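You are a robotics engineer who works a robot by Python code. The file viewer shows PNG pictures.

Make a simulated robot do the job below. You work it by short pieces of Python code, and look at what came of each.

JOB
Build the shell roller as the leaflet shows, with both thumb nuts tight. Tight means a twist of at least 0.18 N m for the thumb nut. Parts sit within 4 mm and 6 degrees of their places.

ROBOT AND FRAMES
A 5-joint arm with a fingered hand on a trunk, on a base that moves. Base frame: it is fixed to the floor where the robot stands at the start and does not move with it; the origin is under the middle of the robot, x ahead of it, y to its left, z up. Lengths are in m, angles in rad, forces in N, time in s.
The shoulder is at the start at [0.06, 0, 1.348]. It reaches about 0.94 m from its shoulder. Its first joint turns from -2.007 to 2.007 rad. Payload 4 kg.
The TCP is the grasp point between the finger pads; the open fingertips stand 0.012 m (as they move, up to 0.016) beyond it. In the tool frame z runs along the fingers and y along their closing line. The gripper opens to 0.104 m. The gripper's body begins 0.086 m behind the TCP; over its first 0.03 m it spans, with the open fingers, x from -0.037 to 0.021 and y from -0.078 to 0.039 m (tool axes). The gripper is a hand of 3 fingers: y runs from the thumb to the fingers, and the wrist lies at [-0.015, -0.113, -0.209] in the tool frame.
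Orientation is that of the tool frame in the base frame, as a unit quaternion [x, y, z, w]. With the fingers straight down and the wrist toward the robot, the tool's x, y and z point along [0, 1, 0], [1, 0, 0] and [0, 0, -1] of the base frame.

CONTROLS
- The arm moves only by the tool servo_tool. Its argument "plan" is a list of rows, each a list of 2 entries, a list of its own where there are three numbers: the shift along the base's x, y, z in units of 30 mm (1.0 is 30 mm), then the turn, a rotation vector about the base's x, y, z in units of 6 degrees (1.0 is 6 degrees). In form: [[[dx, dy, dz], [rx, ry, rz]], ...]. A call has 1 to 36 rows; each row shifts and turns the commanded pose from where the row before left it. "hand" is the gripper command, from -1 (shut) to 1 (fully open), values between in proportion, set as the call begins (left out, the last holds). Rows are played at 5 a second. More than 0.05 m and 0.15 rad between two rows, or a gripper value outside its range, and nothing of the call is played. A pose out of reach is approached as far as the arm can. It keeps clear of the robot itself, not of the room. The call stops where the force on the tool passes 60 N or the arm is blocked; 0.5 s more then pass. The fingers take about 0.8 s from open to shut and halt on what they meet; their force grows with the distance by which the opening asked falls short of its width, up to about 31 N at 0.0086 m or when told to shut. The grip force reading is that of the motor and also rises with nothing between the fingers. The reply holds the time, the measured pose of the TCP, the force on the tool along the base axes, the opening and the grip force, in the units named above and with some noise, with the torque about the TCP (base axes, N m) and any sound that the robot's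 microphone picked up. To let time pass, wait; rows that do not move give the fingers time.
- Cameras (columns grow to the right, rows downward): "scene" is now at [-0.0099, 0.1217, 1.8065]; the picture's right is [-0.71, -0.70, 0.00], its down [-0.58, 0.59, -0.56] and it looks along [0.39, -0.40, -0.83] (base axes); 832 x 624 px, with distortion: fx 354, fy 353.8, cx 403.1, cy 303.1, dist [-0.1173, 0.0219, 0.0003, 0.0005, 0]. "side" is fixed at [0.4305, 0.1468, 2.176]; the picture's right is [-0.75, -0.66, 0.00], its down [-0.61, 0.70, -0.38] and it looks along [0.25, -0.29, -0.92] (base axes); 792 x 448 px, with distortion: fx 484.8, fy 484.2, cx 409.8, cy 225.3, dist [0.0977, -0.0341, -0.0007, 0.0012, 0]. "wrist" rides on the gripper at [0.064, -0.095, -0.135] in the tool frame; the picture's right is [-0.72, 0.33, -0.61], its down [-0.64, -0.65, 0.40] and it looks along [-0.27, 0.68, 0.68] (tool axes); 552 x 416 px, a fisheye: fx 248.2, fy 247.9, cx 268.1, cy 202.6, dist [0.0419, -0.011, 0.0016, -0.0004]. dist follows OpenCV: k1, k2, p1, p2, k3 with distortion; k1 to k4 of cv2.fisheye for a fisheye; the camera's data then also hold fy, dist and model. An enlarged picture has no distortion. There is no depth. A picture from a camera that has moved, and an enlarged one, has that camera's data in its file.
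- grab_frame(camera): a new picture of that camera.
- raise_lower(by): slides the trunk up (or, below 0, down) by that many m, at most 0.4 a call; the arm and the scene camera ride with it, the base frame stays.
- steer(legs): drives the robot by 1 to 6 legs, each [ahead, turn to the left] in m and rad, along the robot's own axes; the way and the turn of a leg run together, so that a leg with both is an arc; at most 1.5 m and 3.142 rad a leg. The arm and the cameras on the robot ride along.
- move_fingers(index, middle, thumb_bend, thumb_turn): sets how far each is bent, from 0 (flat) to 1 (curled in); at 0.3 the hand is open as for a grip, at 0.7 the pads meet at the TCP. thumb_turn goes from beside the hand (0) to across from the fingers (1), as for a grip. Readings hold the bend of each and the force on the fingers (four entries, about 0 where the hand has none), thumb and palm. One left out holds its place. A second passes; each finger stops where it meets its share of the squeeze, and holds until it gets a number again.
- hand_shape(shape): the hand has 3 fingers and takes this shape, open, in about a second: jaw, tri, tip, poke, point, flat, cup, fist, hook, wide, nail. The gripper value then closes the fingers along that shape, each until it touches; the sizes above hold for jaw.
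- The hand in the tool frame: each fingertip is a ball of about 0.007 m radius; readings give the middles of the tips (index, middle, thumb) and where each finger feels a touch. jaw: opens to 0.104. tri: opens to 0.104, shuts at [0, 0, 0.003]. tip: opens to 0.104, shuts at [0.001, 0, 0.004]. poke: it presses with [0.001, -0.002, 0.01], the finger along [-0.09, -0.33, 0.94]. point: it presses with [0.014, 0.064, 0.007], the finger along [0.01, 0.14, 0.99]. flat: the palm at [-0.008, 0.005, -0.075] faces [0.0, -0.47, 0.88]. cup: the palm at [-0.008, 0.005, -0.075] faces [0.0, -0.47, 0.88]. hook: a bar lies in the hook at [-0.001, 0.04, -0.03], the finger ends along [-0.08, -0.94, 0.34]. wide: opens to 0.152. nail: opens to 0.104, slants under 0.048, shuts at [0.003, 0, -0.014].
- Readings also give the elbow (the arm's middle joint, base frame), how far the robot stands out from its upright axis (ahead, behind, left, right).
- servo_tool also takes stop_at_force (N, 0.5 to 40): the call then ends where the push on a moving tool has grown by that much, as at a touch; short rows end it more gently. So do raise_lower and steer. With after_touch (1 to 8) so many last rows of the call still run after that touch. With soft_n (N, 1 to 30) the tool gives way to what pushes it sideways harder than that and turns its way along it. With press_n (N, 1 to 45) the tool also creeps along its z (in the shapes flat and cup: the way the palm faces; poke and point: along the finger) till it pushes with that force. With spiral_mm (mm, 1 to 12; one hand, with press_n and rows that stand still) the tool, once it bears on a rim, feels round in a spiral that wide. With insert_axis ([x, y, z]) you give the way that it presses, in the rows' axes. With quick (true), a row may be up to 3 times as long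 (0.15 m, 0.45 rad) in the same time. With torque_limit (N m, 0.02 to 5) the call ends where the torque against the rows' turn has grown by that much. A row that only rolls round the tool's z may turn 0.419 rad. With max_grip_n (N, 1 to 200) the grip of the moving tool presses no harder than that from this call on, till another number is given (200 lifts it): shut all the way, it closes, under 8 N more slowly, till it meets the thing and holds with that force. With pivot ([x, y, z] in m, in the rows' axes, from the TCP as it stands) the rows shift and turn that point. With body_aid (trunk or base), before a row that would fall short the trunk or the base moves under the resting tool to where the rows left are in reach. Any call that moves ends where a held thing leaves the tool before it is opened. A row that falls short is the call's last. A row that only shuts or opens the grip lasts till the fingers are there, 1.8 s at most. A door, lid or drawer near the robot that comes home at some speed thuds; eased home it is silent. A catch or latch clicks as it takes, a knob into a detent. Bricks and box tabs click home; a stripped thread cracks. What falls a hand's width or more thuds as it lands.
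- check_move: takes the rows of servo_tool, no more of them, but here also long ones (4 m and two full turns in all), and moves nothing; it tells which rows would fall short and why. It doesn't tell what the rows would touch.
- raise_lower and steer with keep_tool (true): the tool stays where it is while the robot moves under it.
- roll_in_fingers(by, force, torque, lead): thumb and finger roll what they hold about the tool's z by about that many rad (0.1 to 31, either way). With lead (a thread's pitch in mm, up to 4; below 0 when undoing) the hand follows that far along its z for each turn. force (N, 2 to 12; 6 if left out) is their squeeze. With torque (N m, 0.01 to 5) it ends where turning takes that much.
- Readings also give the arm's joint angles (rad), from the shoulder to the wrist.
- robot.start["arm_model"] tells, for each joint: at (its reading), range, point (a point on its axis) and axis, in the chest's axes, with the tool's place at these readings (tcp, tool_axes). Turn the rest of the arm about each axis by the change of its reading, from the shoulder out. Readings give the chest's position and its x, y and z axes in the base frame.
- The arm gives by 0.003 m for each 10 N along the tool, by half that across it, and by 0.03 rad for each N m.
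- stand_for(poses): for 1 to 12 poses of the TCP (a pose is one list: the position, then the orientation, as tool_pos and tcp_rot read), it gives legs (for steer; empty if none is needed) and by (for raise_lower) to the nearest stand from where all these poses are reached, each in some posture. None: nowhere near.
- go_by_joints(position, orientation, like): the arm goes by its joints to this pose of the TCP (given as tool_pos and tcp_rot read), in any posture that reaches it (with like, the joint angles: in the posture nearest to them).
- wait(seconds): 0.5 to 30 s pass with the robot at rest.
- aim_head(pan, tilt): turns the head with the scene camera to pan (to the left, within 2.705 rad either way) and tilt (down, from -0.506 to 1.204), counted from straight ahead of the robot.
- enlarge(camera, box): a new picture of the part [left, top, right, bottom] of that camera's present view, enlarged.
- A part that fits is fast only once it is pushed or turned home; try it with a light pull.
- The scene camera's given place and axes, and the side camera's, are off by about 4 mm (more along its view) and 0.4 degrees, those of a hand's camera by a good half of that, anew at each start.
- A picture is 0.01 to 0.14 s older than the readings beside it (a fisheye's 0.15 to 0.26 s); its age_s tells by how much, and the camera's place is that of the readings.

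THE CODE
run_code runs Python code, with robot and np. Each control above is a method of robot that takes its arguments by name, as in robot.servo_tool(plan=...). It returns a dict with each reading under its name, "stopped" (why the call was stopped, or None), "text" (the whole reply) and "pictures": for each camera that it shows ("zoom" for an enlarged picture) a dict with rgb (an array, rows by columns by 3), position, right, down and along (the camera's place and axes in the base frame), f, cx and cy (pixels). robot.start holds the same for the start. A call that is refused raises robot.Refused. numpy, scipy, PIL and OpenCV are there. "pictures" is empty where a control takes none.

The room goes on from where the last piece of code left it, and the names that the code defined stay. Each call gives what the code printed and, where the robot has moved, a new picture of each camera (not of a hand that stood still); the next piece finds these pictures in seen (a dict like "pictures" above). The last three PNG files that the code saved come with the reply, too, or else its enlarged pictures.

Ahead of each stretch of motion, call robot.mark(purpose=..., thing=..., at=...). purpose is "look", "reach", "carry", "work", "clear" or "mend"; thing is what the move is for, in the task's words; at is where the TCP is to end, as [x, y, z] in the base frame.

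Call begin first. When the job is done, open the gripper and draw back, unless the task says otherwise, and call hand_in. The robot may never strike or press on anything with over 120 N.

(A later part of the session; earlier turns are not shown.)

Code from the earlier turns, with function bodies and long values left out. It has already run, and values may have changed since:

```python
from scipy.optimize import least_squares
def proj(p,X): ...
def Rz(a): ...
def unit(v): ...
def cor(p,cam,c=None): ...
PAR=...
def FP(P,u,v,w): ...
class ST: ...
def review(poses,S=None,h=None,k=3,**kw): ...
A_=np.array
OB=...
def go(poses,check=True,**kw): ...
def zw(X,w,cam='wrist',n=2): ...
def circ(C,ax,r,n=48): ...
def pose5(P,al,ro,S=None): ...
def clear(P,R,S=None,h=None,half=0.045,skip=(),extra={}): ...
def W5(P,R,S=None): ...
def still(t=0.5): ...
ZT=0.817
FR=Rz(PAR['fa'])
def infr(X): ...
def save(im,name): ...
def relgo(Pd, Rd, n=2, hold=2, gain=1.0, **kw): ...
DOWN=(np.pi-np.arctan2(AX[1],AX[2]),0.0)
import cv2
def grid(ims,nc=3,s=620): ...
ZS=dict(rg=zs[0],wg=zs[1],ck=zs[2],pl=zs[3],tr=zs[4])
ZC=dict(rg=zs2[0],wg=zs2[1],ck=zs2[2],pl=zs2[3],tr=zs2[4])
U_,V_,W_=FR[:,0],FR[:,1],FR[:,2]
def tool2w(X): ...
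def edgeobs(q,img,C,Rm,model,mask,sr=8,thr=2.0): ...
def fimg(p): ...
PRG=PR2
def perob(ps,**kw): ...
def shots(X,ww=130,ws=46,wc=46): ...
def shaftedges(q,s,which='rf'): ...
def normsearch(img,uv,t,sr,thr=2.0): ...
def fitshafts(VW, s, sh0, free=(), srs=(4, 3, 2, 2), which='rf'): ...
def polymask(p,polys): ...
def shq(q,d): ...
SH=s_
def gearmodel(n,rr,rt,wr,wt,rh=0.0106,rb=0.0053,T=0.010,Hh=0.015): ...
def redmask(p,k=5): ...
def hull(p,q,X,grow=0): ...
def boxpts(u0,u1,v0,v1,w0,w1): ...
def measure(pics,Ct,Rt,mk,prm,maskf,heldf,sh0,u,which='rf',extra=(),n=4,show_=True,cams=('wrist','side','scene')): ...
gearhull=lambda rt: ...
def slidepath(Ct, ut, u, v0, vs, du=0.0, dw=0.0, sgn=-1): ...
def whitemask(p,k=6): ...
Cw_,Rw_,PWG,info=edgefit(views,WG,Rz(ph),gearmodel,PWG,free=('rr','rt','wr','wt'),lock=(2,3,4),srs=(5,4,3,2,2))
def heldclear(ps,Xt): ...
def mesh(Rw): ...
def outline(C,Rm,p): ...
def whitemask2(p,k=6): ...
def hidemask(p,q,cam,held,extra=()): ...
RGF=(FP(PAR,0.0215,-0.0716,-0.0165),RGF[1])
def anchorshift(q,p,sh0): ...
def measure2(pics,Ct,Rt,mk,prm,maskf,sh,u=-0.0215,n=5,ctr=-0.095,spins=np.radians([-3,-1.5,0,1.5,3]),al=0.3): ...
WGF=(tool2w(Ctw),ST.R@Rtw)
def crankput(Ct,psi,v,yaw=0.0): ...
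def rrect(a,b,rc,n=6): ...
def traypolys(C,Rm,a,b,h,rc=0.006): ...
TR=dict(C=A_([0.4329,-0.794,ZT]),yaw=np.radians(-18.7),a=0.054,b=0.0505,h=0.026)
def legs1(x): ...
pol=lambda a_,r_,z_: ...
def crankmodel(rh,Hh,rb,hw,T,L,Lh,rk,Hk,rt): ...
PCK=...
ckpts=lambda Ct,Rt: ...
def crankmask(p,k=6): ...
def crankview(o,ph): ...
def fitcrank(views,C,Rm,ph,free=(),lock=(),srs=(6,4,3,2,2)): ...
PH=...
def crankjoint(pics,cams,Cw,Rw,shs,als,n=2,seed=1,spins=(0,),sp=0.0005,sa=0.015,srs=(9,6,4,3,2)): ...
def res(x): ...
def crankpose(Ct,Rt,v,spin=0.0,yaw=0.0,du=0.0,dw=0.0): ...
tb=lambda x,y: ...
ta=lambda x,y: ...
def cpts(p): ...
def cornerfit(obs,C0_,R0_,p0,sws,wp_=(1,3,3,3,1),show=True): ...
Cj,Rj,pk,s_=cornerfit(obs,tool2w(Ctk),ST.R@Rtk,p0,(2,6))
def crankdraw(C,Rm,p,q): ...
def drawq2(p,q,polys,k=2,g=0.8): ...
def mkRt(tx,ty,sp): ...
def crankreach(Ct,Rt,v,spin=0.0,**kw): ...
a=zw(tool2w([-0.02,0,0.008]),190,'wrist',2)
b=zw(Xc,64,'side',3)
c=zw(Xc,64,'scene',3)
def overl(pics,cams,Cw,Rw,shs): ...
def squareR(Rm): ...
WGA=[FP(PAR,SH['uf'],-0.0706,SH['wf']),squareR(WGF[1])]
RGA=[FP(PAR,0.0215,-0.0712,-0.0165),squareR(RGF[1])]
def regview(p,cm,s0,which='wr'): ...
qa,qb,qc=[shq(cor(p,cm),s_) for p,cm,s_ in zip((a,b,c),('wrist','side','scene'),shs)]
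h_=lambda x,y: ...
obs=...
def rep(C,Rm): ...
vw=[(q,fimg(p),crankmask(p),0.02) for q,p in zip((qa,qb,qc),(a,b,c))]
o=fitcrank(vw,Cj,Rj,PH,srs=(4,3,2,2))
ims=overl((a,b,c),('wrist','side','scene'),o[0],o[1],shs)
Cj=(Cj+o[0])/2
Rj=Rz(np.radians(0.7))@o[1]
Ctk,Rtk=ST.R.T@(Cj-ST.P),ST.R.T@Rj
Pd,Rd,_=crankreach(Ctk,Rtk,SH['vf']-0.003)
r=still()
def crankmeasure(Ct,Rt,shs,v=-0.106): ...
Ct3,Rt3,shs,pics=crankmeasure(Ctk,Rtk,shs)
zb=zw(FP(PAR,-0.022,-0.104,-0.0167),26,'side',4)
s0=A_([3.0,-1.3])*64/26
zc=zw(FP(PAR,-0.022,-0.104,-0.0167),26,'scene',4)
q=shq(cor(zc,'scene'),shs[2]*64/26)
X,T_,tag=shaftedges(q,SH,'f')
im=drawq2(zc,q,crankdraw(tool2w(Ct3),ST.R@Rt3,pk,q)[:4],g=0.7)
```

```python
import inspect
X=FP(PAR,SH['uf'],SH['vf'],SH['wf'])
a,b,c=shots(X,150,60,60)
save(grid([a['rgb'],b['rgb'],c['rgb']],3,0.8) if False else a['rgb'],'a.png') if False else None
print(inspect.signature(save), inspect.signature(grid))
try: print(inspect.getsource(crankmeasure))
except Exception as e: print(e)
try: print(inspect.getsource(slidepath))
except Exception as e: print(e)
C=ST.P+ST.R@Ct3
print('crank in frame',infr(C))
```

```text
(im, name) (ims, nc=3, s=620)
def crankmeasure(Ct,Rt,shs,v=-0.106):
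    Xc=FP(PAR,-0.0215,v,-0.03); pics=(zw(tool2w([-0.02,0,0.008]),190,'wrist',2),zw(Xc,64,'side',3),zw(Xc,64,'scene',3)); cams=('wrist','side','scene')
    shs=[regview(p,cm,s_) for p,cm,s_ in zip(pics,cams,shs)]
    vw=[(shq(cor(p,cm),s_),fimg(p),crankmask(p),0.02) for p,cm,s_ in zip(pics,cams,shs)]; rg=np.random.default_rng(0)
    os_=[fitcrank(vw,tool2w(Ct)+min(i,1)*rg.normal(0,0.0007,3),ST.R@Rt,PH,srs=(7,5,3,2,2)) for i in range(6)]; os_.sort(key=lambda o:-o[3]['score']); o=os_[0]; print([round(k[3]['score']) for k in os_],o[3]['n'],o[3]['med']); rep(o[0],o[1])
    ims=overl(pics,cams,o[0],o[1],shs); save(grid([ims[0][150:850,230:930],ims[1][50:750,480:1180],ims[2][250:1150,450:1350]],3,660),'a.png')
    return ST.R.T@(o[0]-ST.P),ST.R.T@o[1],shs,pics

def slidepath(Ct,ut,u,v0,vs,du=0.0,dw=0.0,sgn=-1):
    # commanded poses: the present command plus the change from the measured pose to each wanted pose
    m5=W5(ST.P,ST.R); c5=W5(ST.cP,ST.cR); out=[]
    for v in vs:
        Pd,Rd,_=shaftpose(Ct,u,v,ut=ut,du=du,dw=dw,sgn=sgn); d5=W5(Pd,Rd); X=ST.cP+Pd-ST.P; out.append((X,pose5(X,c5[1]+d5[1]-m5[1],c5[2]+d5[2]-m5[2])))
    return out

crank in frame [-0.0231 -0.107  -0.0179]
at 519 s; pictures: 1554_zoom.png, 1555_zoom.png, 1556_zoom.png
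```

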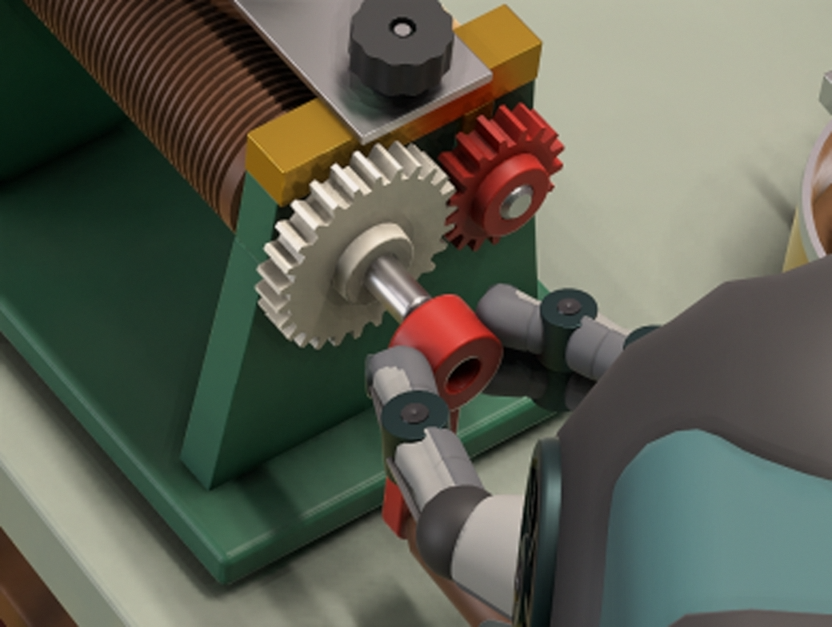

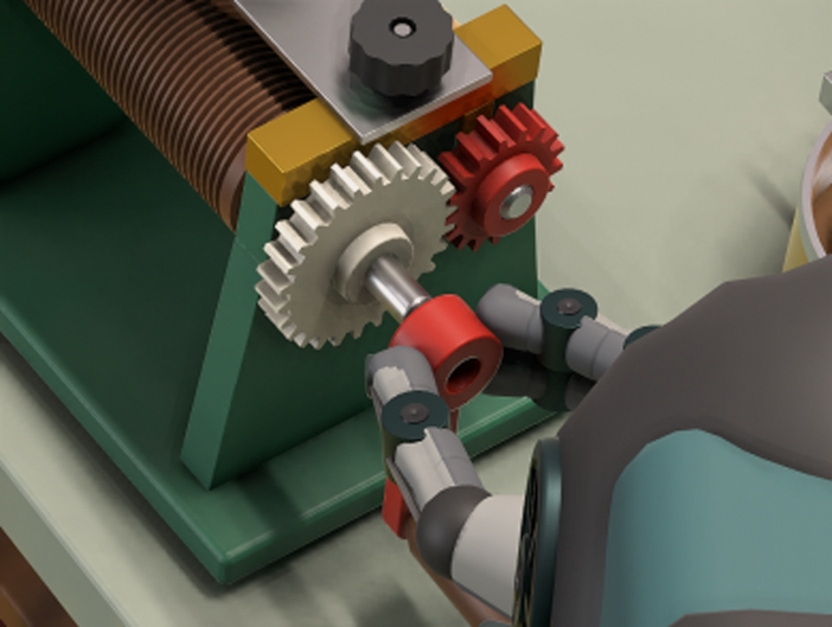

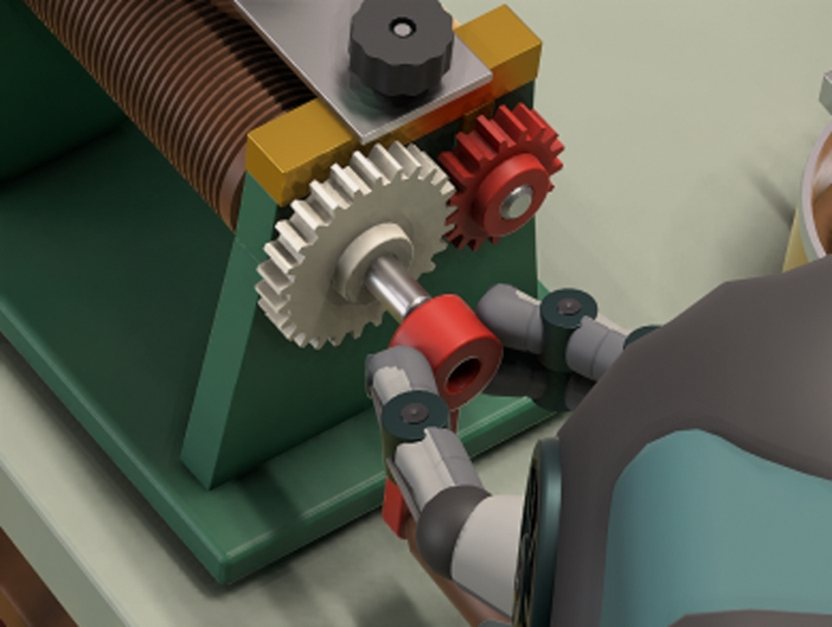

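```python
def crankslide(Ct,Rt,vs,dus,dws):
    m5=W5(ST.P,ST.R); c5=W5(ST.cP,ST.cR); out=[]
    for v,du,dw in zip(vs,dus,dws):
        Pd,Rd,_=crankreach(Ct,Rt,v,du=du,dw=dw); d5=W5(Pd,Rd); X=ST.cP+Pd-ST.P
        out.append((X,pose5(X,c5[1]+d5[1]-m5[1],c5[2]+d5[2]-m5[2])))
    return out
vs=[-0.1062,-0.1052,-0.1040,-0.1028,-0.1016,-0.1002,-0.098,-0.0955,-0.093,-0.0905,-0.0885,-0.087,-0.0858,-0.0847,-0.0836,-0.0825]
dus=[-0.0007]+[-0.0005]*(len(vs)-1); dws=[-0.0007]+[-0.00045]*(len(vs)-1)
ps=crankslide(Ct3,Rt3,vs,dus,dws)
for p,R in ps[:3]+ps[-2:]: print(np.round(p-ST.cP,4), np.round(np.degrees(W5(p,R)[1:]),2))
print(np.round(np.degrees(W5(ST.cP,ST.cR)[1:]),2))
robot.mark(purpose='work',thing='crank',at=[float(x) for x in ps[-3][0]])
r=go(ps,stop_at_force=4)
print(r['stopped'],r.get('heard'),r.get('touch'))
print('crank in frame',infr(ST.P+ST.R@Ct3))
```

```text
[0.0004 0.0008 0.0005] [95.78 91.52]
[0.0007 0.0018 0.0008] [95.78 91.52]
[0.0007 0.003  0.0008] [95.78 91.52]
[0.0017 0.0234 0.0008] [95.78 91.51]
[0.0018 0.0245 0.0008] [95.78 91.51]
[95.96 91.64]
t 522.7 stop stopped in row 15: the force on the tool changed by as much as was asked; the commanded pose now lies on the row's line, as far along as the tool got P [ 0.4384 -0.281   0.9182] dP mm [-0.8 -2.9  2.1] dR deg [ 0.06 -0.06 -0.18] F [-0.6, -0.3, 1.6] T [0.01, 0.01, -0.05] w 0.0167 gf 22.1 ff [13.7, 9.3, 0.1, 0.0, 19.9, 0.0]
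{'touch': [[0.0041, 0.0084, 0.003], [-0.0084, 0.0105, 0.0026], [0.0001, -0.0132, 0.0023]], "joints allow a turn about the tool's z of": [0.175, -0.175], 'heard': 'snap', 'stops so far': 1, 'stopped in row 15': "the force on the tool changed by as much as was asked; the commanded pose now lies on the row's line, as far along as the tool got"}
stopped in row 15: the force on the tool changed by as much as was asked; the commanded pose now lies on the row's line, as far along as the tool got snap [[0.0041, 0.0084, 0.003], [-0.0084, 0.0105, 0.0026], [0.0001, -0.0132, 0.0023]]
crank in frame [-0.0232 -0.0852 -0.0159]
at 523 s; pictures: scene, wrist, side
```

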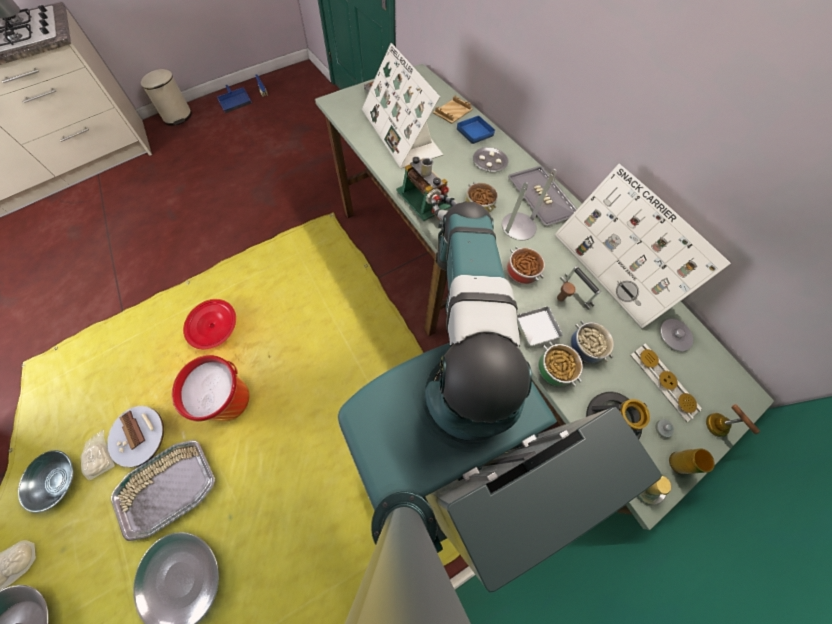

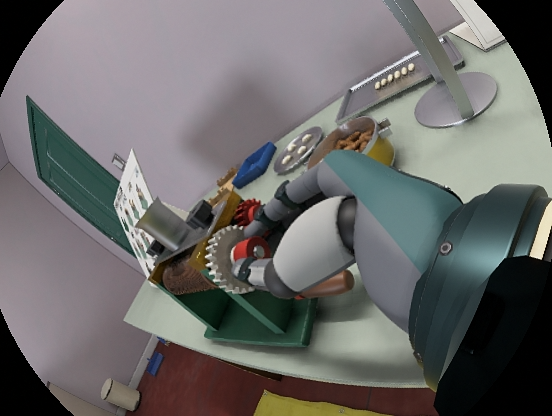

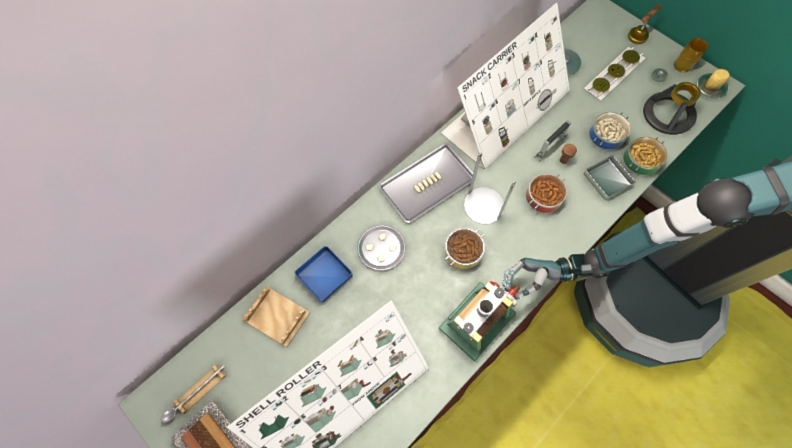

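```python
X=FP(PAR,SH['uf'],-0.09,SH['wf']-0.015)
a,b,c=shots(X,170,70,70)
print(type(a['rgb']),a['rgb'].shape,b['rgb'].shape,c['rgb'].shape)
save(grid([a['rgb'],b['rgb'],c['rgb']],3,660),'a.png')
print(ST.r['force'] if 'force' in ST.r else [k for k in ST.r.keys()])
print(list(OB.keys()) if isinstance(OB,dict) else type(OB))
print({k:OB[k] for k in ['plunger','tray','wgear','handle']})
```

```text
-0.8535,  0.817 ],
       [ 0.4983, -0.7692,  0.817 ],
       [ 0.4983, -0.7692,  0.843 ],
       [ 0.4986, -0.7673,  0.843 ],
       [ 0.4984, -0.7655,  0.843 ],
       [ 0.4975, -0.7638,  0.843 ],
       [ 0.4962, -0.7624,  0.843 ],
       [ 0.4946, -0.7616,  0.843 ],
       [ 0.4036, -0.7308,  0.843 ],
       [ 0.4018, -0.7305,  0.843 ],
       [ 0.3999, -0.7307,  0.843 ],
       [ 0.3982, -0.7316,  0.843 ],
       [ 0.3969, -0.7329,  0.843 ],
       [ 0.396 , -0.7345,  0.843 ],
       [ 0.3675, -0.8188,  0.843 ],
       [ 0.3672, -0.8207,  0.843 ],
       [ 0.3674, -0.8225,  0.843 ],
       [ 0.3683, -0.8242,  0.843 ],
       [ 0.3696, -0.8256,  0.843 ],
       [ 0.3712, -0.8264,  0.843 ],
       [ 0.4622, -0.8572,  0.843 ],
       [ 0.464 , -0.8575,  0.843 ],
       [ 0.4659, -0.8573,  0.843 ],
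       [ 0.4676, -0.8564,  0.843 ],
       [ 0.4689, -0.8551,  0.843 ],
       [ 0.4698, -0.8535,  0.843 ],
       [ 0.4983, -0.7692,  0.843 ]]), 'wgear': array([[ 0.4661, -0.2526,  0.9054],
       [ 0.4624, -0.2525,  0.8976],
       [ 0.4564, -0.2523,  0.8912],
       [ 0.4488, -0.252 ,  0.8871],
       [ 0.4402, -0.2517,  0.8854],
       [ 0.4316, -0.2514,  0.8866],
       [ 0.4237, -0.2511,  0.8903],
       [ 0.4174, -0.2509,  0.8962],
       [ 0.4133, -0.2507,  0.9039],
       [ 0.4116, -0.2506,  0.9124],
       [ 0.4127, -0.2507,  0.921 ],
       [ 0.4165, -0.2508,  0.9289],
       [ 0.4224, -0.251 ,  0.9352],
       [ 0.43  , -0.2513,  0.9394],
       [ 0.4386, -0.2516,  0.941 ],
       [ 0.4472, -0.2519,  0.9399],
       [ 0.4551, -0.2522,  0.9362],
       [ 0.4614, -0.2525,  0.9302],
       [ 0.4656, -0.2526,  0.9226],
       [ 0.4672, -0.2527,  0.9141],
       [ 0.4661, -0.2526,  0.9054],
       [ 0.4657, -0.2626,  0.9054],
       [ 0.462 , -0.2625,  0.8976],
       [ 0.456 , -0.2623,  0.8912],
       [ 0.4484, -0.262 ,  0.8871],
       [ 0.4399, -0.2617,  0.8854],
       [ 0.4312, -0.2614,  0.8866],
       [ 0.4234, -0.2611,  0.8903],
       [ 0.4171, -0.2608,  0.8962],
       [ 0.4129, -0.2607,  0.9039],
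       [ 0.4113, -0.2606,  0.9124],
       [ 0.4124, -0.2607,  0.921 ],
       [ 0.4161, -0.2608,  0.9289],
       [ 0.4221, -0.261 ,  0.9352],
       [ 0.4297, -0.2613,  0.9394],
       [ 0.4382, -0.2616,  0.941 ],
       [ 0.4468, -0.2619,  0.9399],
       [ 0.4547, -0.2622,  0.9362],
       [ 0.461 , -0.2624,  0.9302],
       [ 0.4652, -0.2626,  0.9226],
       [ 0.4668, -0.2627,  0.9141],
       [ 0.4657, -0.2626,  0.9054],
       [ 0.4489, -0.267 ,  0.9103],
       [ 0.4475, -0.267 ,  0.9073],
       [ 0.4453, -0.2669,  0.9049],
       [ 0.4424, -0.2668,  0.9033],
       [ 0.4392, -0.2667,  0.9027],
       [ 0.4359, -0.2665,  0.9032],
       [ 0.4329, -0.2664,  0.9046],
       [ 0.4306, -0.2663,  0.9068],
       [ 0.429 , -0.2663,  0.9097],
       [ 0.4284, -0.2663,  0.9129],
       [ 0.4288, -0.2663,  0.9162],
       [ 0.4302, -0.2663,  0.9192],
       [ 0.4324, -0.2664,  0.9215],
       [ 0.4353, -0.2665,  0.9231],
       [ 0.4386, -0.2666,  0.9237],
       [ 0.4418, -0.2668,  0.9233],
       [ 0.4448, -0.2669,  0.9219],
       [ 0.4472, -0.2669,  0.9197],
       [ 0.4487, -0.267 ,  0.9168],
       [ 0.4493, -0.267 ,  0.9135],
       [ 0.4489, -0.267 ,  0.9103]]), 'handle': array([[ 0.628 , -0.729 ,  0.817 ],
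       [ 0.628 , -0.729 ,  0.8199],
       [ 0.628 , -0.729 ,  0.8229],
       [ 0.628 , -0.729 ,  0.8258],
       [ 0.628 , -0.729 ,  0.8287],
       [ 0.628 , -0.729 ,  0.8317],
       [ 0.628 , -0.729 ,  0.8346],
       [ 0.628 , -0.729 ,  0.8375],
       [ 0.628 , -0.729 ,  0.8404],
       [ 0.628 , -0.729 ,  0.8434],
       [ 0.628 , -0.729 ,  0.8463],
       [ 0.628 , -0.729 ,  0.8492],
       [ 0.628 , -0.729 ,  0.8522],
       [ 0.628 , -0.729 ,  0.8551],
       [ 0.628 , -0.729 ,  0.858 ],
       [ 0.628 , -0.729 ,  0.861 ],
       [ 0.628 , -0.729 ,  0.8639],
       [ 0.628 , -0.729 ,  0.8668],
       [ 0.628 , -0.729 ,  0.8698],
       [ 0.628 , -0.729 ,  0.8727],
       [ 0.628 , -0.729 ,  0.8756],
       [ 0.628 , -0.729 ,  0.8786],
       [ 0.628 , -0.729 ,  0.8815],
       [ 0.628 , -0.729 ,  0.8844],
       [ 0.628 , -0.729 ,  0.8873],
       [ 0.628 , -0.729 ,  0.8903],
       [ 0.628 , -0.729 ,  0.8932],
       [ 0.628 , -0.729 ,  0.8961],
       [ 0.628 , -0.729 ,  0.8991],
       [ 0.628 , -0.729 ,  0.902 ],
       [ 0.644 , -0.729 ,  0.817 ],
       [ 0.644 , -0.729 ,  0.8199],
       [ 0.644 , -0.729 ,  0.8229],
       [ 0.644 , -0.729 ,  0.8258],
       [ 0.644 , -0.729 ,  0.8287],
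       [ 0.644 , -0.729 ,  0.8317],
       [ 0.644 , -0.729 ,  0.8346],
       [ 0.644 , -0.729 ,  0.8375],
       [ 0.644 , -0.729 ,  0.8404],
       [ 0.644 , -0.729 ,  0.8434],
       [ 0.644 , -0.729 ,  0.8463],
       [ 0.644 , -0.729 ,  0.8492],
       [ 0.644 , -0.729 ,  0.8522],
       [ 0.644 , -0.729 ,  0.8551],
       [ 0.644 , -0.729 ,  0.858 ],
       [ 0.644 , -0.729 ,  0.861 ],
       [ 0.644 , -0.729 ,  0.8639],
       [ 0.644 , -0.729 ,  0.8668],
       [ 0.644 , -0.729 ,  0.8698],
       [ 0.644 , -0.729 ,  0.8727],
       [ 0.644 , -0.729 ,  0.8756],
       [ 0.644 , -0.729 ,  0.8786],
       [ 0.644 , -0.729 ,  0.8815],
       [ 0.644 , -0.729 ,  0.8844],
       [ 0.644 , -0.729 ,  0.8873],
       [ 0.644 , -0.729 ,  0.8903],
       [ 0.644 , -0.729 ,  0.8932],
       [ 0.644 , -0.729 ,  0.8961],
       [ 0.644 , -0.729 ,  0.8991],
       [ 0.644 , -0.729 ,  0.902 ],
       [ 0.624 , -0.705 ,  0.828 ],
       [ 0.624 , -0.71  ,  0.828 ],
       [ 0.624 , -0.715 ,  0.828 ],
       [ 0.624 , -0.72  ,  0.828 ],
       [ 0.624 , -0.725 ,  0.828 ],
       [ 0.624 , -0.73  ,  0.828 ],
       [ 0.648 , -0.705 ,  0.828 ],
       [ 0.648 , -0.71  ,  0.828 ],
       [ 0.648 , -0.715 ,  0.828 ],
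       [ 0.648 , -0.72  ,  0.828 ],
       [ 0.648 , -0.725 ,  0.828 ],
       [ 0.648 , -0.73  ,  0.828 ],
       [ 0.628 , -0.729 ,  0.902 ],
       [ 0.6277, -0.7327,  0.902 ],
       [ 0.6274, -0.7363,  0.902 ],
       [ 0.6272, -0.74  ,  0.902 ],
       [ 0.6269, -0.7436,  0.902 ],
       [ 0.6266, -0.7473,  0.902 ],
       [ 0.6263, -0.7509,  0.902 ],
       [ 0.6261, -0.7546,  0.902 ],
       [ 0.6258, -0.7582,  0.902 ],
       [ 0.6255, -0.7619,  0.902 ],
       [ 0.6252, -0.7656,  0.902 ],
       [ 0.625 , -0.7692,  0.902 ],
       [ 0.6247, -0.7729,  0.902 ],
       [ 0.6244, -0.7765,  0.902 ],
       [ 0.6241, -0.7802,  0.902 ],
       [ 0.6239, -0.7838,  0.902 ],
       [ 0.6236, -0.7875,  0.902 ],
       [ 0.6233, -0.7911,  0.902 ],
       [ 0.623 , -0.7948,  0.902 ],
       [ 0.6228, -0.7984,  0.902 ],
       [ 0.6225, -0.8021,  0.902 ],
       [ 0.6222, -0.8058,  0.902 ],
       [ 0.6219, -0.8094,  0.902 ],
       [ 0.6217, -0.8131,  0.902 ],
       [ 0.6214, -0.8167,  0.902 ],
       [ 0.6211, -0.8204,  0.902 ],
       [ 0.6208, -0.824 ,  0.902 ],
       [ 0.6206, -0.8277,  0.902 ],
       [ 0.6203, -0.8313,  0.902 ],
       [ 0.62  , -0.835 ,  0.902 ],
       [ 0.644 , -0.729 ,  0.902 ],
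       [ 0.6437, -0.7327,  0.902 ],
       [ 0.6434, -0.7363,  0.902 ],
       [ 0.6432, -0.74  ,  0.902 ],
       [ 0.6429, -0.7436,  0.902 ],
       [ 0.6426, -0.7473,  0.902 ],
       [ 0.6423, -0.7509,  0.902 ],
       [ 0.6421, -0.7546,  0.902 ],
       [ 0.6418, -0.7582,  0.902 ],
       [ 0.6415, -0.7619,  0.902 ],
       [ 0.6412, -0.7656,  0.902 ],
       [ 0.641 , -0.7692,  0.902 ],
       [ 0.6407, -0.7729,  0.902 ],
       [ 0.6404, -0.7765,  0.902 ],
       [ 0.6401, -0.7802,  0.902 ],
       [ 0.6399, -0.7838,  0.902 ],
       [ 0.6396, -0.7875,  0.902 ],
       [ 0.6393, -0.7911,  0.902 ],
       [ 0.639 , -0.7948,  0.902 ],
       [ 0.6388, -0.7984,  0.902 ],
       [ 0.6385, -0.8021,  0.902 ],
       [ 0.6382, -0.8058,  0.902 ],
       [ 0.6379, -0.8094,  0.902 ],
       [ 0.6377, -0.8131,  0.902 ],
       [ 0.6374, -0.8167,  0.902 ],
       [ 0.6371, -0.8204,  0.902 ],
       [ 0.6368, -0.824 ,  0.902 ],
       [ 0.6366, -0.8277,  0.902 ],
       [ 0.6363, -0.8313,  0.902 ],
       [ 0.636 , -0.835 ,  0.902 ]])}
at 523 s; pictures: a.png
```

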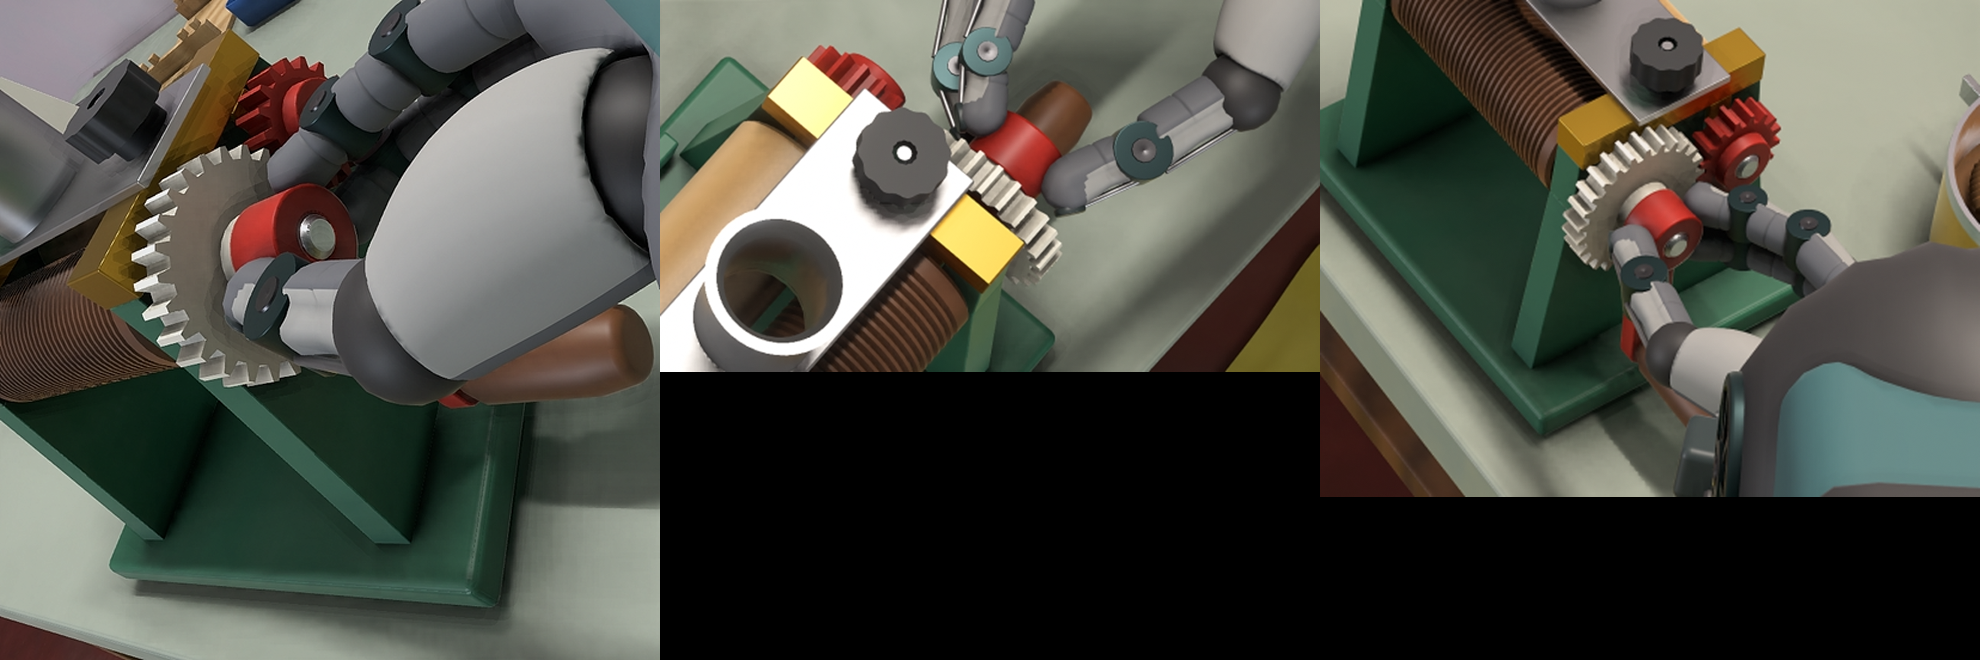

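```python
print('tool axes in frame\n',np.round(np.c_[U_,V_,W_].T@ST.R,2))
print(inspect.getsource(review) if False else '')
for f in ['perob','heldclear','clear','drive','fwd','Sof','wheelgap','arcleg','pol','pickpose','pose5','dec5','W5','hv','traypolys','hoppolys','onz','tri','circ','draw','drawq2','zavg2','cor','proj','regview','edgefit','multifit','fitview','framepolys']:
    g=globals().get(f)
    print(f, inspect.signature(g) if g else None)
print(ZS.keys(),ZC.keys())
print('TR',TR)
print(OB['leaflet'].min(0),OB['leaflet'].max(0))
p1=robot.enlarge(camera='side',box=[340,300,440,400])['pictures']['zoom']
p2=robot.enlarge(camera='side',box=[340,350,430,420])['pictures']['zoom']
p3=zw(np.array([0.574,-0.766,0.85]),60,'side',3)
p4=zw(np.array([0.574,-0.766,0.85]),60,'scene',3)
save(grid([p1['rgb'],p2['rgb'],p3['rgb'],p4['rgb']],2,900),'a.png')
```

```text
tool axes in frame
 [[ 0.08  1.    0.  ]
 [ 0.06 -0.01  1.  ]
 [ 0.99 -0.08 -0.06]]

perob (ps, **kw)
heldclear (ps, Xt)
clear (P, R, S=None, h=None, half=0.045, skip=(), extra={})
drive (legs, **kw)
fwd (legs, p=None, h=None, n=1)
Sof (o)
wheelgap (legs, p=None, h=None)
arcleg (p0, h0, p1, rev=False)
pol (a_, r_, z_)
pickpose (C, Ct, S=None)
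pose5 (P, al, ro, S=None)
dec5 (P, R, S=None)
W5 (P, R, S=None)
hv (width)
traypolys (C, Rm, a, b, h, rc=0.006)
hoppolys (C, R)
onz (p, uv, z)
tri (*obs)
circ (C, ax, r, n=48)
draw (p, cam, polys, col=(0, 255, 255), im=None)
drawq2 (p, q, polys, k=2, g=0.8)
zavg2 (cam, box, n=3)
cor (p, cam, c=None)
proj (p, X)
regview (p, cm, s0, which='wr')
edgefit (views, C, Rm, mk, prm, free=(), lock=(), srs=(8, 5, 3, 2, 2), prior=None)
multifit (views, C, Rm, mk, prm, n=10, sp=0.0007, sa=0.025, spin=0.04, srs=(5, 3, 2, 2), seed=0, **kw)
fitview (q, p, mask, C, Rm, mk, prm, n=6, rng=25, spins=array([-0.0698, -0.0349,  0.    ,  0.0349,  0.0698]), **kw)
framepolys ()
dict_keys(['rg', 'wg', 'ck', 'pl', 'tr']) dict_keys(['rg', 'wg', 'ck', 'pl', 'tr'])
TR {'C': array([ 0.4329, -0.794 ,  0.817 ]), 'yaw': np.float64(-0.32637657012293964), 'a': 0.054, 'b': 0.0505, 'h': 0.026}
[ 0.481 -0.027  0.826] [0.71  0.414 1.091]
at 523 s; pictures: a.png
```

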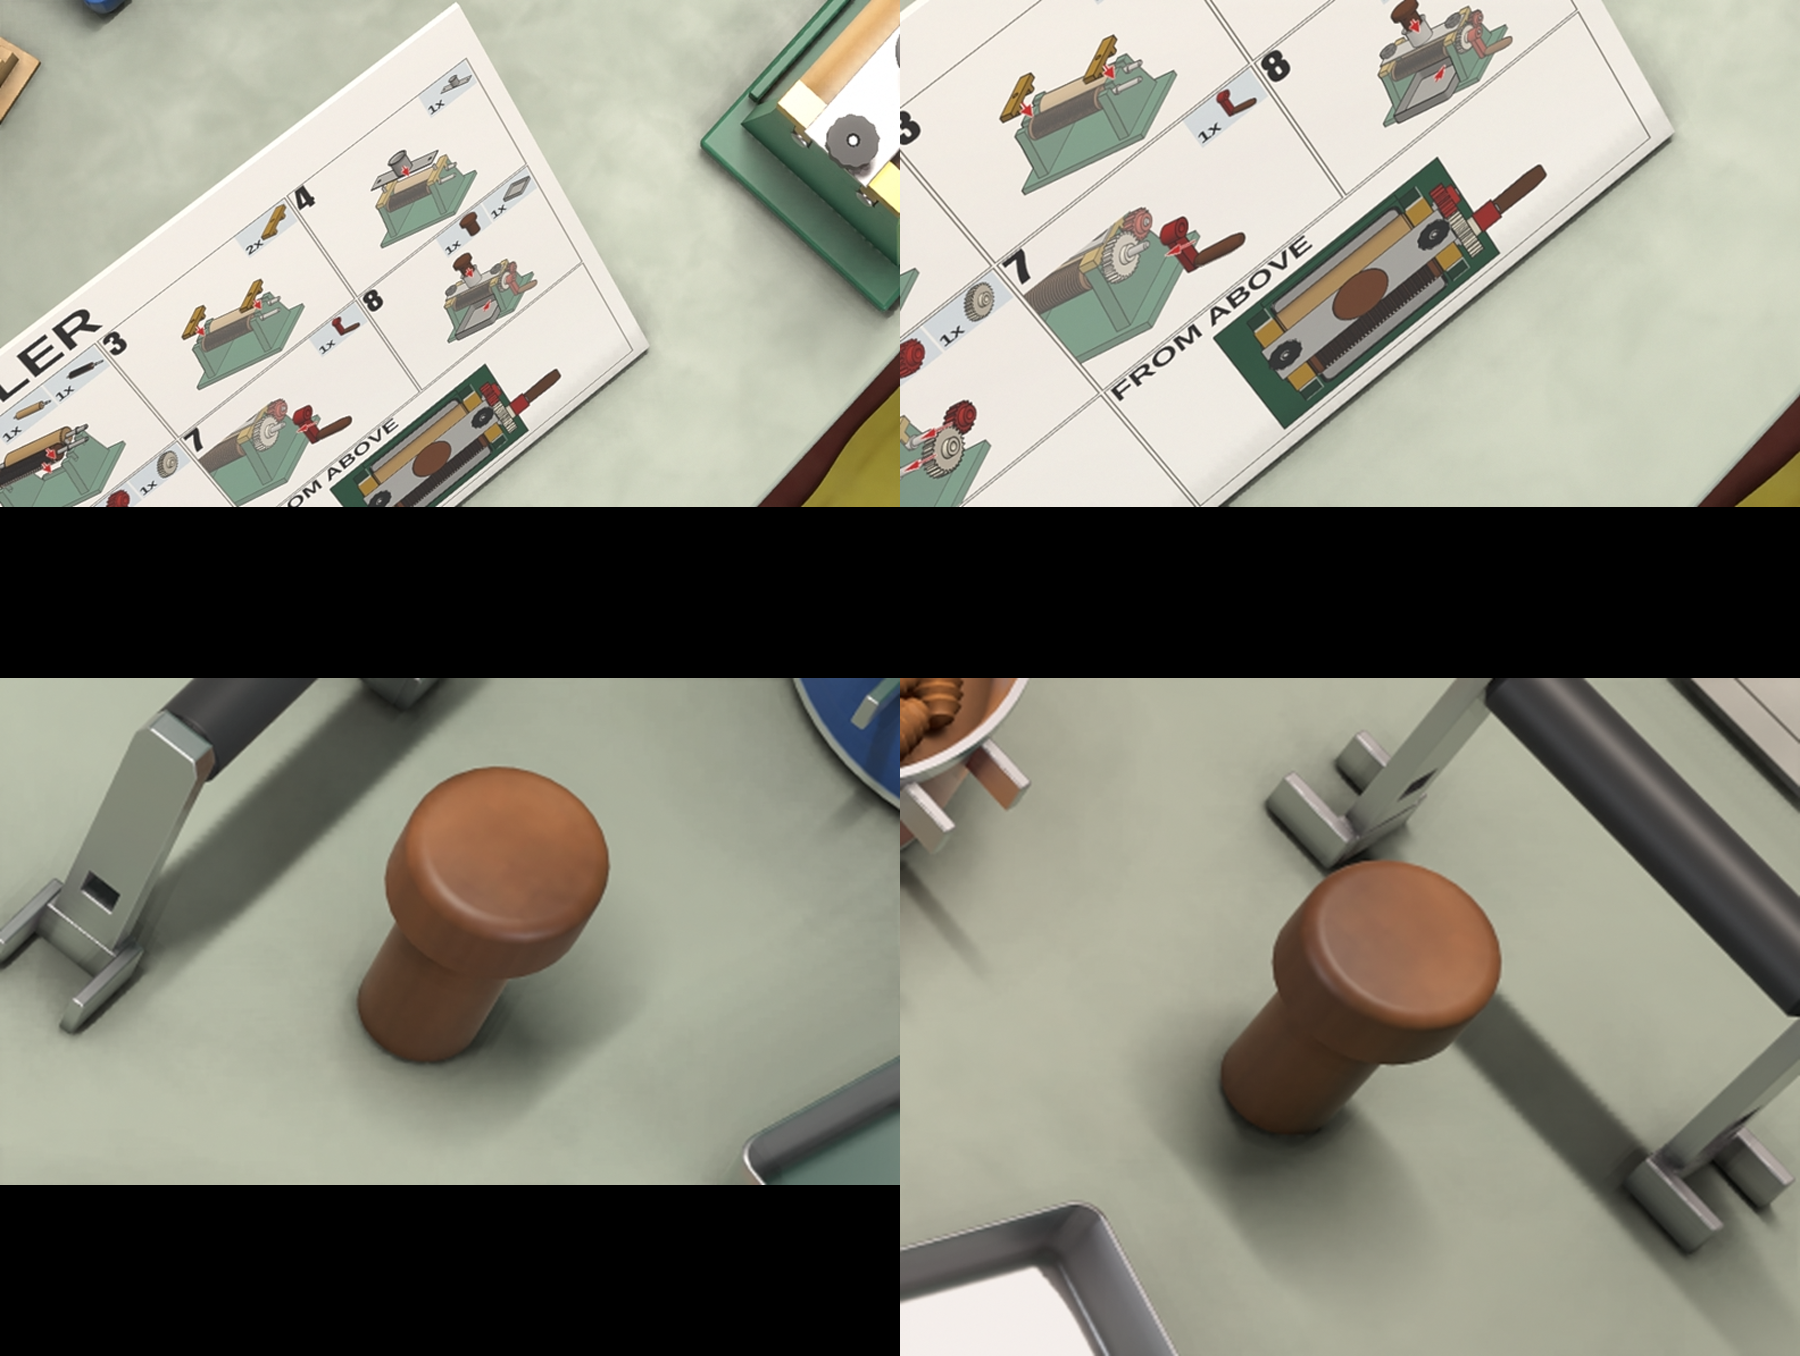

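```python
import cv2
from scipy.optimize import minimize, least_squares
def brownmask(p):
    im=p['rgb'].astype(float); r,g,b=im[...,0],im[...,1],im[...,2]
    m=((r-g)>0.22*r)&(r>25)
    m=cv2.morphologyEx(m.astype(np.uint8),cv2.MORPH_OPEN,np.ones((3,3),np.uint8))
    n,l,st,ce=cv2.connectedComponentsWithStats(m)
    H,W=m.shape; k=min(range(1,n),key=lambda i:np.hypot(ce[i][0]-W/2,ce[i][1]-H/2)+(1e4 if st[i,4]<2000 else 0))
    m=(l==k).astype(np.uint8); cs,_=cv2.findContours(m,cv2.RETR_EXTERNAL,cv2.CHAIN_APPROX_NONE); c=max(cs,key=len)[:,0,:].astype(float)
    return m,c
def plhulls(C,ax,prm):
    r1,r2,hb,ht,f=prm   # C = bottom centre
    body=np.vstack([circ(C,ax,r1-0.001,64),circ(C+ax*0.001,ax,r1,64),circ(C+ax*hb,ax,r1,64)])
    hd=[circ(C+ax*hb,ax,r2-0.0005,64),circ(C+ax*(hb+0.0005),ax,r2,64)]+[circ(C+ax*(ht-f+f*np.sin(t)),ax,r2-f+f*np.cos(t),64) for t in np.linspace(0,np.pi/2,5)]
    return body,np.vstack(hd)
def projs(q,X): return np.array([proj(q,x) for x in X]) if False else np.asarray(proj(q,X))
t=proj(cor(p3,'side'),np.array([[0.574,-0.766,0.85],[0.574,-0.766,0.86]])); print(np.shape(t))
def sdist(hull,pts):
    h=cv2.convexHull(hull.astype(np.float32))[:,0,:].astype(float)
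    e=np.roll(h,-1,0)-h; n=np.c_[e[:,1],-e[:,0]]; n/=np.linalg.norm(n,axis=1)[:,None]+1e-12
    if ((h.mean(0)-h)*n).sum(1).mean()>0: n=-n
    return ((pts[:,None,:]-h[None])*n[None]).sum(2).max(1)
V3=[(cor(p3,'side'),brownmask(p3)[1][::4]),(cor(p4,'scene'),brownmask(p4)[1][::4])]
def res(x,views):
    out=[]
    for i,(q,c) in enumerate(views):
        C=np.array([x[0],x[1],ZT]) if i==0 else np.array([x[2],x[3],ZT])
        b,h=plhulls(C,np.array([0,0,1.0]),x[4:9])
        out.append(np.minimum(sdist(projs(q,b),c),sdist(projs(q,h),c))+0.5)
    return np.concatenate(out)
s=least_squares(res,[0.574,-0.766,0.574,-0.766,0.015,0.02,0.048,0.067,0.003],args=(V3,),x_scale=0.001,diff_step=None,loss='soft_l1',jac='3-point') if False else None
def jacf(f,x,h=1e-4):
    return np.array([(f(x+h*e)-f(x-h*e))/(2*h) for e in np.eye(len(x))]).T
f=lambda x:res(x,V3)
s=least_squares(f,np.array([0.574,-0.766,0.574,-0.766,0.015,0.02,0.048,0.067,0.003]),jac=lambda x:jacf(f,x),loss='soft_l1')
print(np.round(s.x,4),np.abs(s.fun).mean())
PLX=s.x.copy()
```

```text
(2, 2)
[ 0.5723 -0.7636  0.5714 -0.7635  0.0112  0.0191  0.0487  0.0673 -0.0016] 1.8040527292288764
at 523 s; pictures: none, as the robot has not moved
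```

```python
def brownmask(p,th=0.12):
    im=cv2.GaussianBlur(p['rgb'].astype(np.float32),(0,0),1.0); r,g,b=im[...,0],im[...,1],im[...,2]
    m=((r-g)>th*r)&(r>15)
    m=cv2.morphologyEx(m.astype(np.uint8),cv2.MORPH_OPEN,np.ones((3,3),np.uint8))
    n,l,st,ce=cv2.connectedComponentsWithStats(m)
    H,W=m.shape; k=min(range(1,n),key=lambda i:np.hypot(ce[i][0]-W/2,ce[i][1]-H/2)+(1e4 if st[i,4]<2000 else 0))
    m=(l==k).astype(np.uint8); cs,_=cv2.findContours(m,cv2.RETR_EXTERNAL,cv2.CHAIN_APPROX_NONE); c=max(cs,key=len)[:,0,:].astype(float)
    return m,c
def projs(q,X):
    t=np.asarray(proj(q,X)); return t if t.shape[0]==len(X) else t.T
V3=[(cor(p3,'side'),brownmask(p3)[1][::3]),(cor(p4,'scene'),brownmask(p4)[1][::3])]
f=lambda x:res(x,V3)
s=least_squares(f,np.array([0.5723,-0.7636,0.5714,-0.7635,0.013,0.019,0.048,0.067,0.003]),jac=lambda x:jacf(f,x,5e-5),loss='soft_l1')
print(np.round(s.x,4),np.abs(s.fun).mean()); PLX=s.x.copy()
ims=[]
for i,(p,(q,c)) in enumerate(zip((p3,p4),V3)):
    im=p['rgb'].copy()
    for x,y in c: cv2.circle(im,(int(x),int(y)),1,(255,255,0),-1)
    C=np.array([PLX[2*i],PLX[2*i+1],ZT])
    for h in plhulls(C,np.array([0,0,1.0]),PLX[4:9]):
        hh=cv2.convexHull(projs(q,h).astype(np.float32)); cv2.polylines(im,[np.round(hh*8).astype(np.int32)],True,(0,255,255),1,cv2.LINE_AA,3)
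    x0,y0=c.min(0).astype(int)-30; x1,y1=c.max(0).astype(int)+30
    ims.append(im[max(y0,0):y1,max(x0,0):x1])
save(grid(ims,2,800),'a.png')
```

```text
[ 0.5724 -0.765   0.5729 -0.7636  0.0127  0.0205  0.0491  0.0657 -0.0003] 0.6627690464679885
at 523 s; pictures: a.png
```

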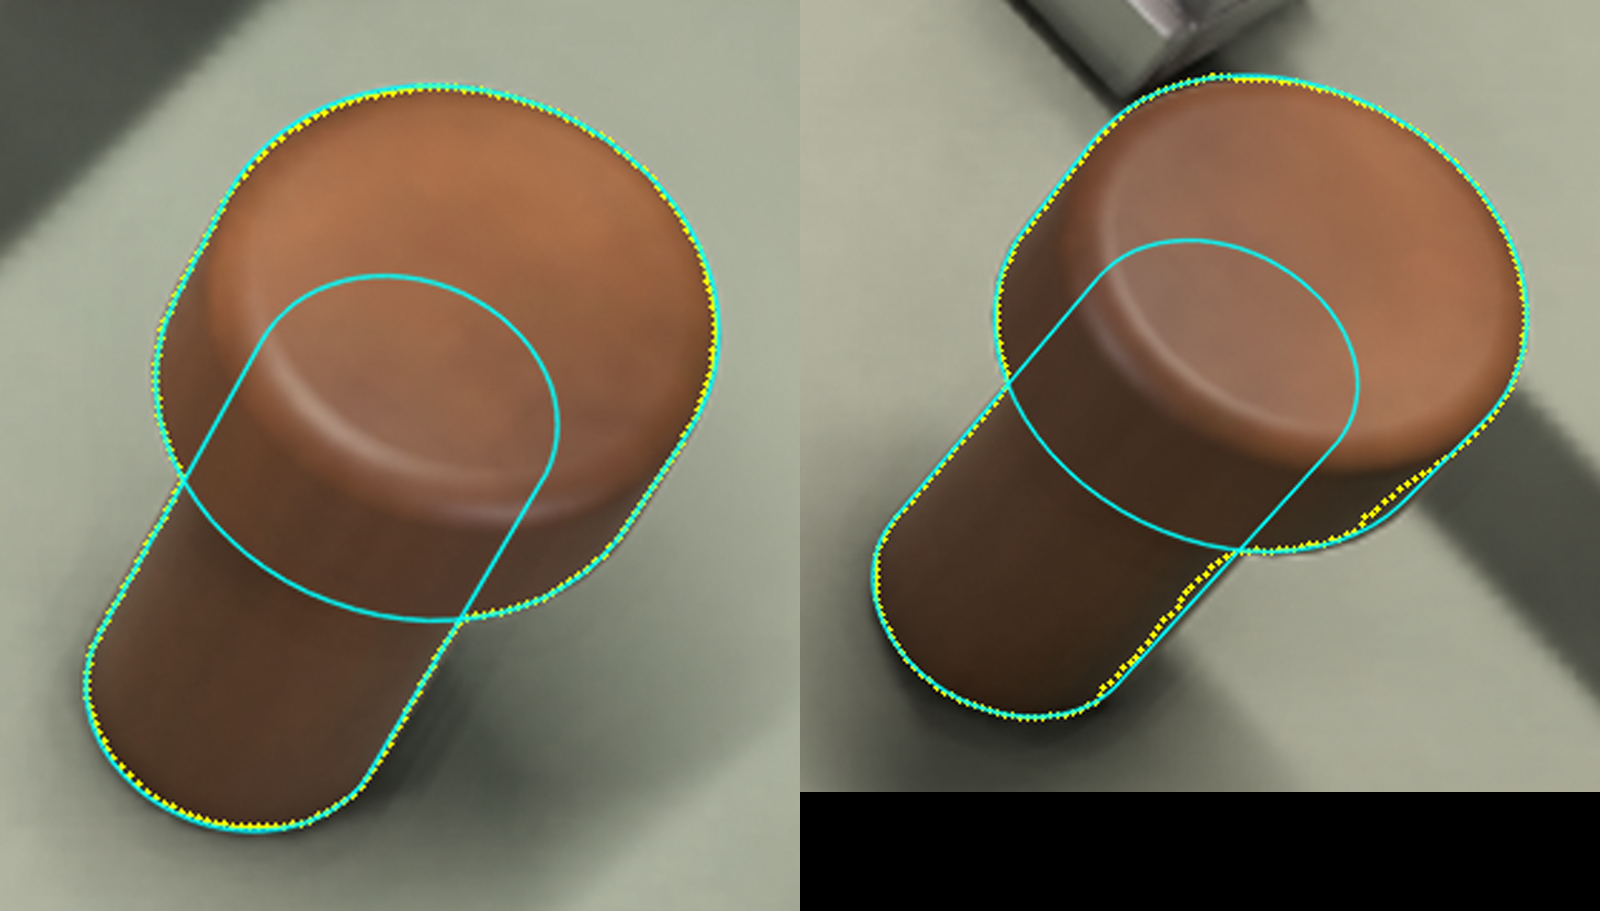

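```python
PLC=np.array([0.5726,-0.7643,ZT]); PLP=np.array([0.0125,0.020,0.050,0.068,0.003])
OB['plunger']=np.vstack([circ(PLC+np.array([0,0,z]),np.array([0,0,1.]),r_,24) for z,r_ in ((0,0.0125),(0.025,0.0125),(0.05,0.02),(0.059,0.02),(0.068,0.02))])
hubc=FP(PAR,SH['uf'],-0.0945,SH['wf'])
OB['crank']=np.vstack([circ(FP(PAR,SH['uf'],v,SH['wf']),V_,0.011,16) for v in (-0.086,-0.095,-0.1044)]+[circ(FP(PAR,SH['uf'],v,SH['wf']-0.06),V_,0.009,12) for v in np.linspace(-0.09,-0.145,8)]+[circ(FP(PAR,SH['uf'],-0.094,SH['wf']-w_),W_,0.008,8) for w_ in np.linspace(0.01,0.06,6)])
pa=zw(np.array([0.625,-0.775,0.87]),90,'side',3); pb=zw(np.array([0.625,-0.775,0.87]),90,'scene',3)
def dots(p,cam,X,col=(0,255,255)):
    im=p['rgb'].copy()
    for x,y in projs(cor(p,cam),X): cv2.circle(im,(int(round(x)),int(round(y))),2,col,-1)
    return im
save(grid([dots(pa,'side',OB['handle']),dots(pb,'scene',OB['handle'])],2,950),'a.png')
for half in (0.024,0.026,0.03):
    Pp=PLC+np.array([0,0,0.063]); R=pose5(Pp,DOWN,0.0) if np.isscalar(DOWN) else pose5(Pp,*DOWN)
    print(half,clear(Pp,R,half=half,skip=('plunger',)))
print(DOWN)
```

```text
0.024 [(-0.008, 'handle', 'f1t'), (0.05, 'table', 'f1t'), (0.052, 'tray', 'thumb'), (0.076, 'pots', 'f1t'), (0.113, 'snack', 'f2'), (0.244, 'rods', 'cam'), (0.352, 'wall', 'f1'), (0.39, 'crank', 'cam'), (0.409, 'shafts', 'cam'), (0.425, 'rgear', 'cam'), (0.428, 'wgear', 'cam'), (0.431, 'nuts', 'cam'), (0.436, 'caps', 'cam'), (0.442, 'frame', 'cam'), (0.482, 'hopper', 'cam'), (0.675, 'leaflet', 'cam'), (0.714, 'blue', 'f1')]
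0.026 [(-0.008, 'handle', 'f1t'), (0.05, 'table', 'f1t'), (0.05, 'tray', 'thumb'), (0.077, 'pots', 'f1t'), (0.113, 'snack', 'f2'), (0.244, 'rods', 'cam'), (0.352, 'wall', 'f1'), (0.39, 'crank', 'cam'), (0.409, 'shafts', 'cam'), (0.425, 'rgear', 'cam'), (0.428, 'wgear', 'cam'), (0.431, 'nuts', 'cam'), (0.436, 'caps', 'cam'), (0.442, 'frame', 'cam'), (0.482, 'hopper', 'cam'), (0.675, 'leaflet', 'cam'), (0.714, 'blue', 'f1')]
0.03 [(-0.008, 'handle', 'f1t'), (0.047, 'tray', 'thumb'), (0.05, 'table', 'f1t'), (0.078, 'pots', 'f1t'), (0.113, 'snack', 'f2'), (0.244, 'rods', 'cam'), (0.35, 'wall', 'f1'), (0.39, 'crank', 'cam'), (0.409, 'shafts', 'cam'), (0.425, 'rgear', 'cam'), (0.428, 'wgear', 'cam'), (0.431, 'nuts', 'cam'), (0.436, 'caps', 'cam'), (0.442, 'frame', 'cam'), (0.482, 'hopper', 'cam'), (0.675, 'leaflet', 'cam'), (0.713, 'blue', 'f1')]
(np.float64(2.4958114575441064), 0.0)
at 523 s; pictures: a.png
```

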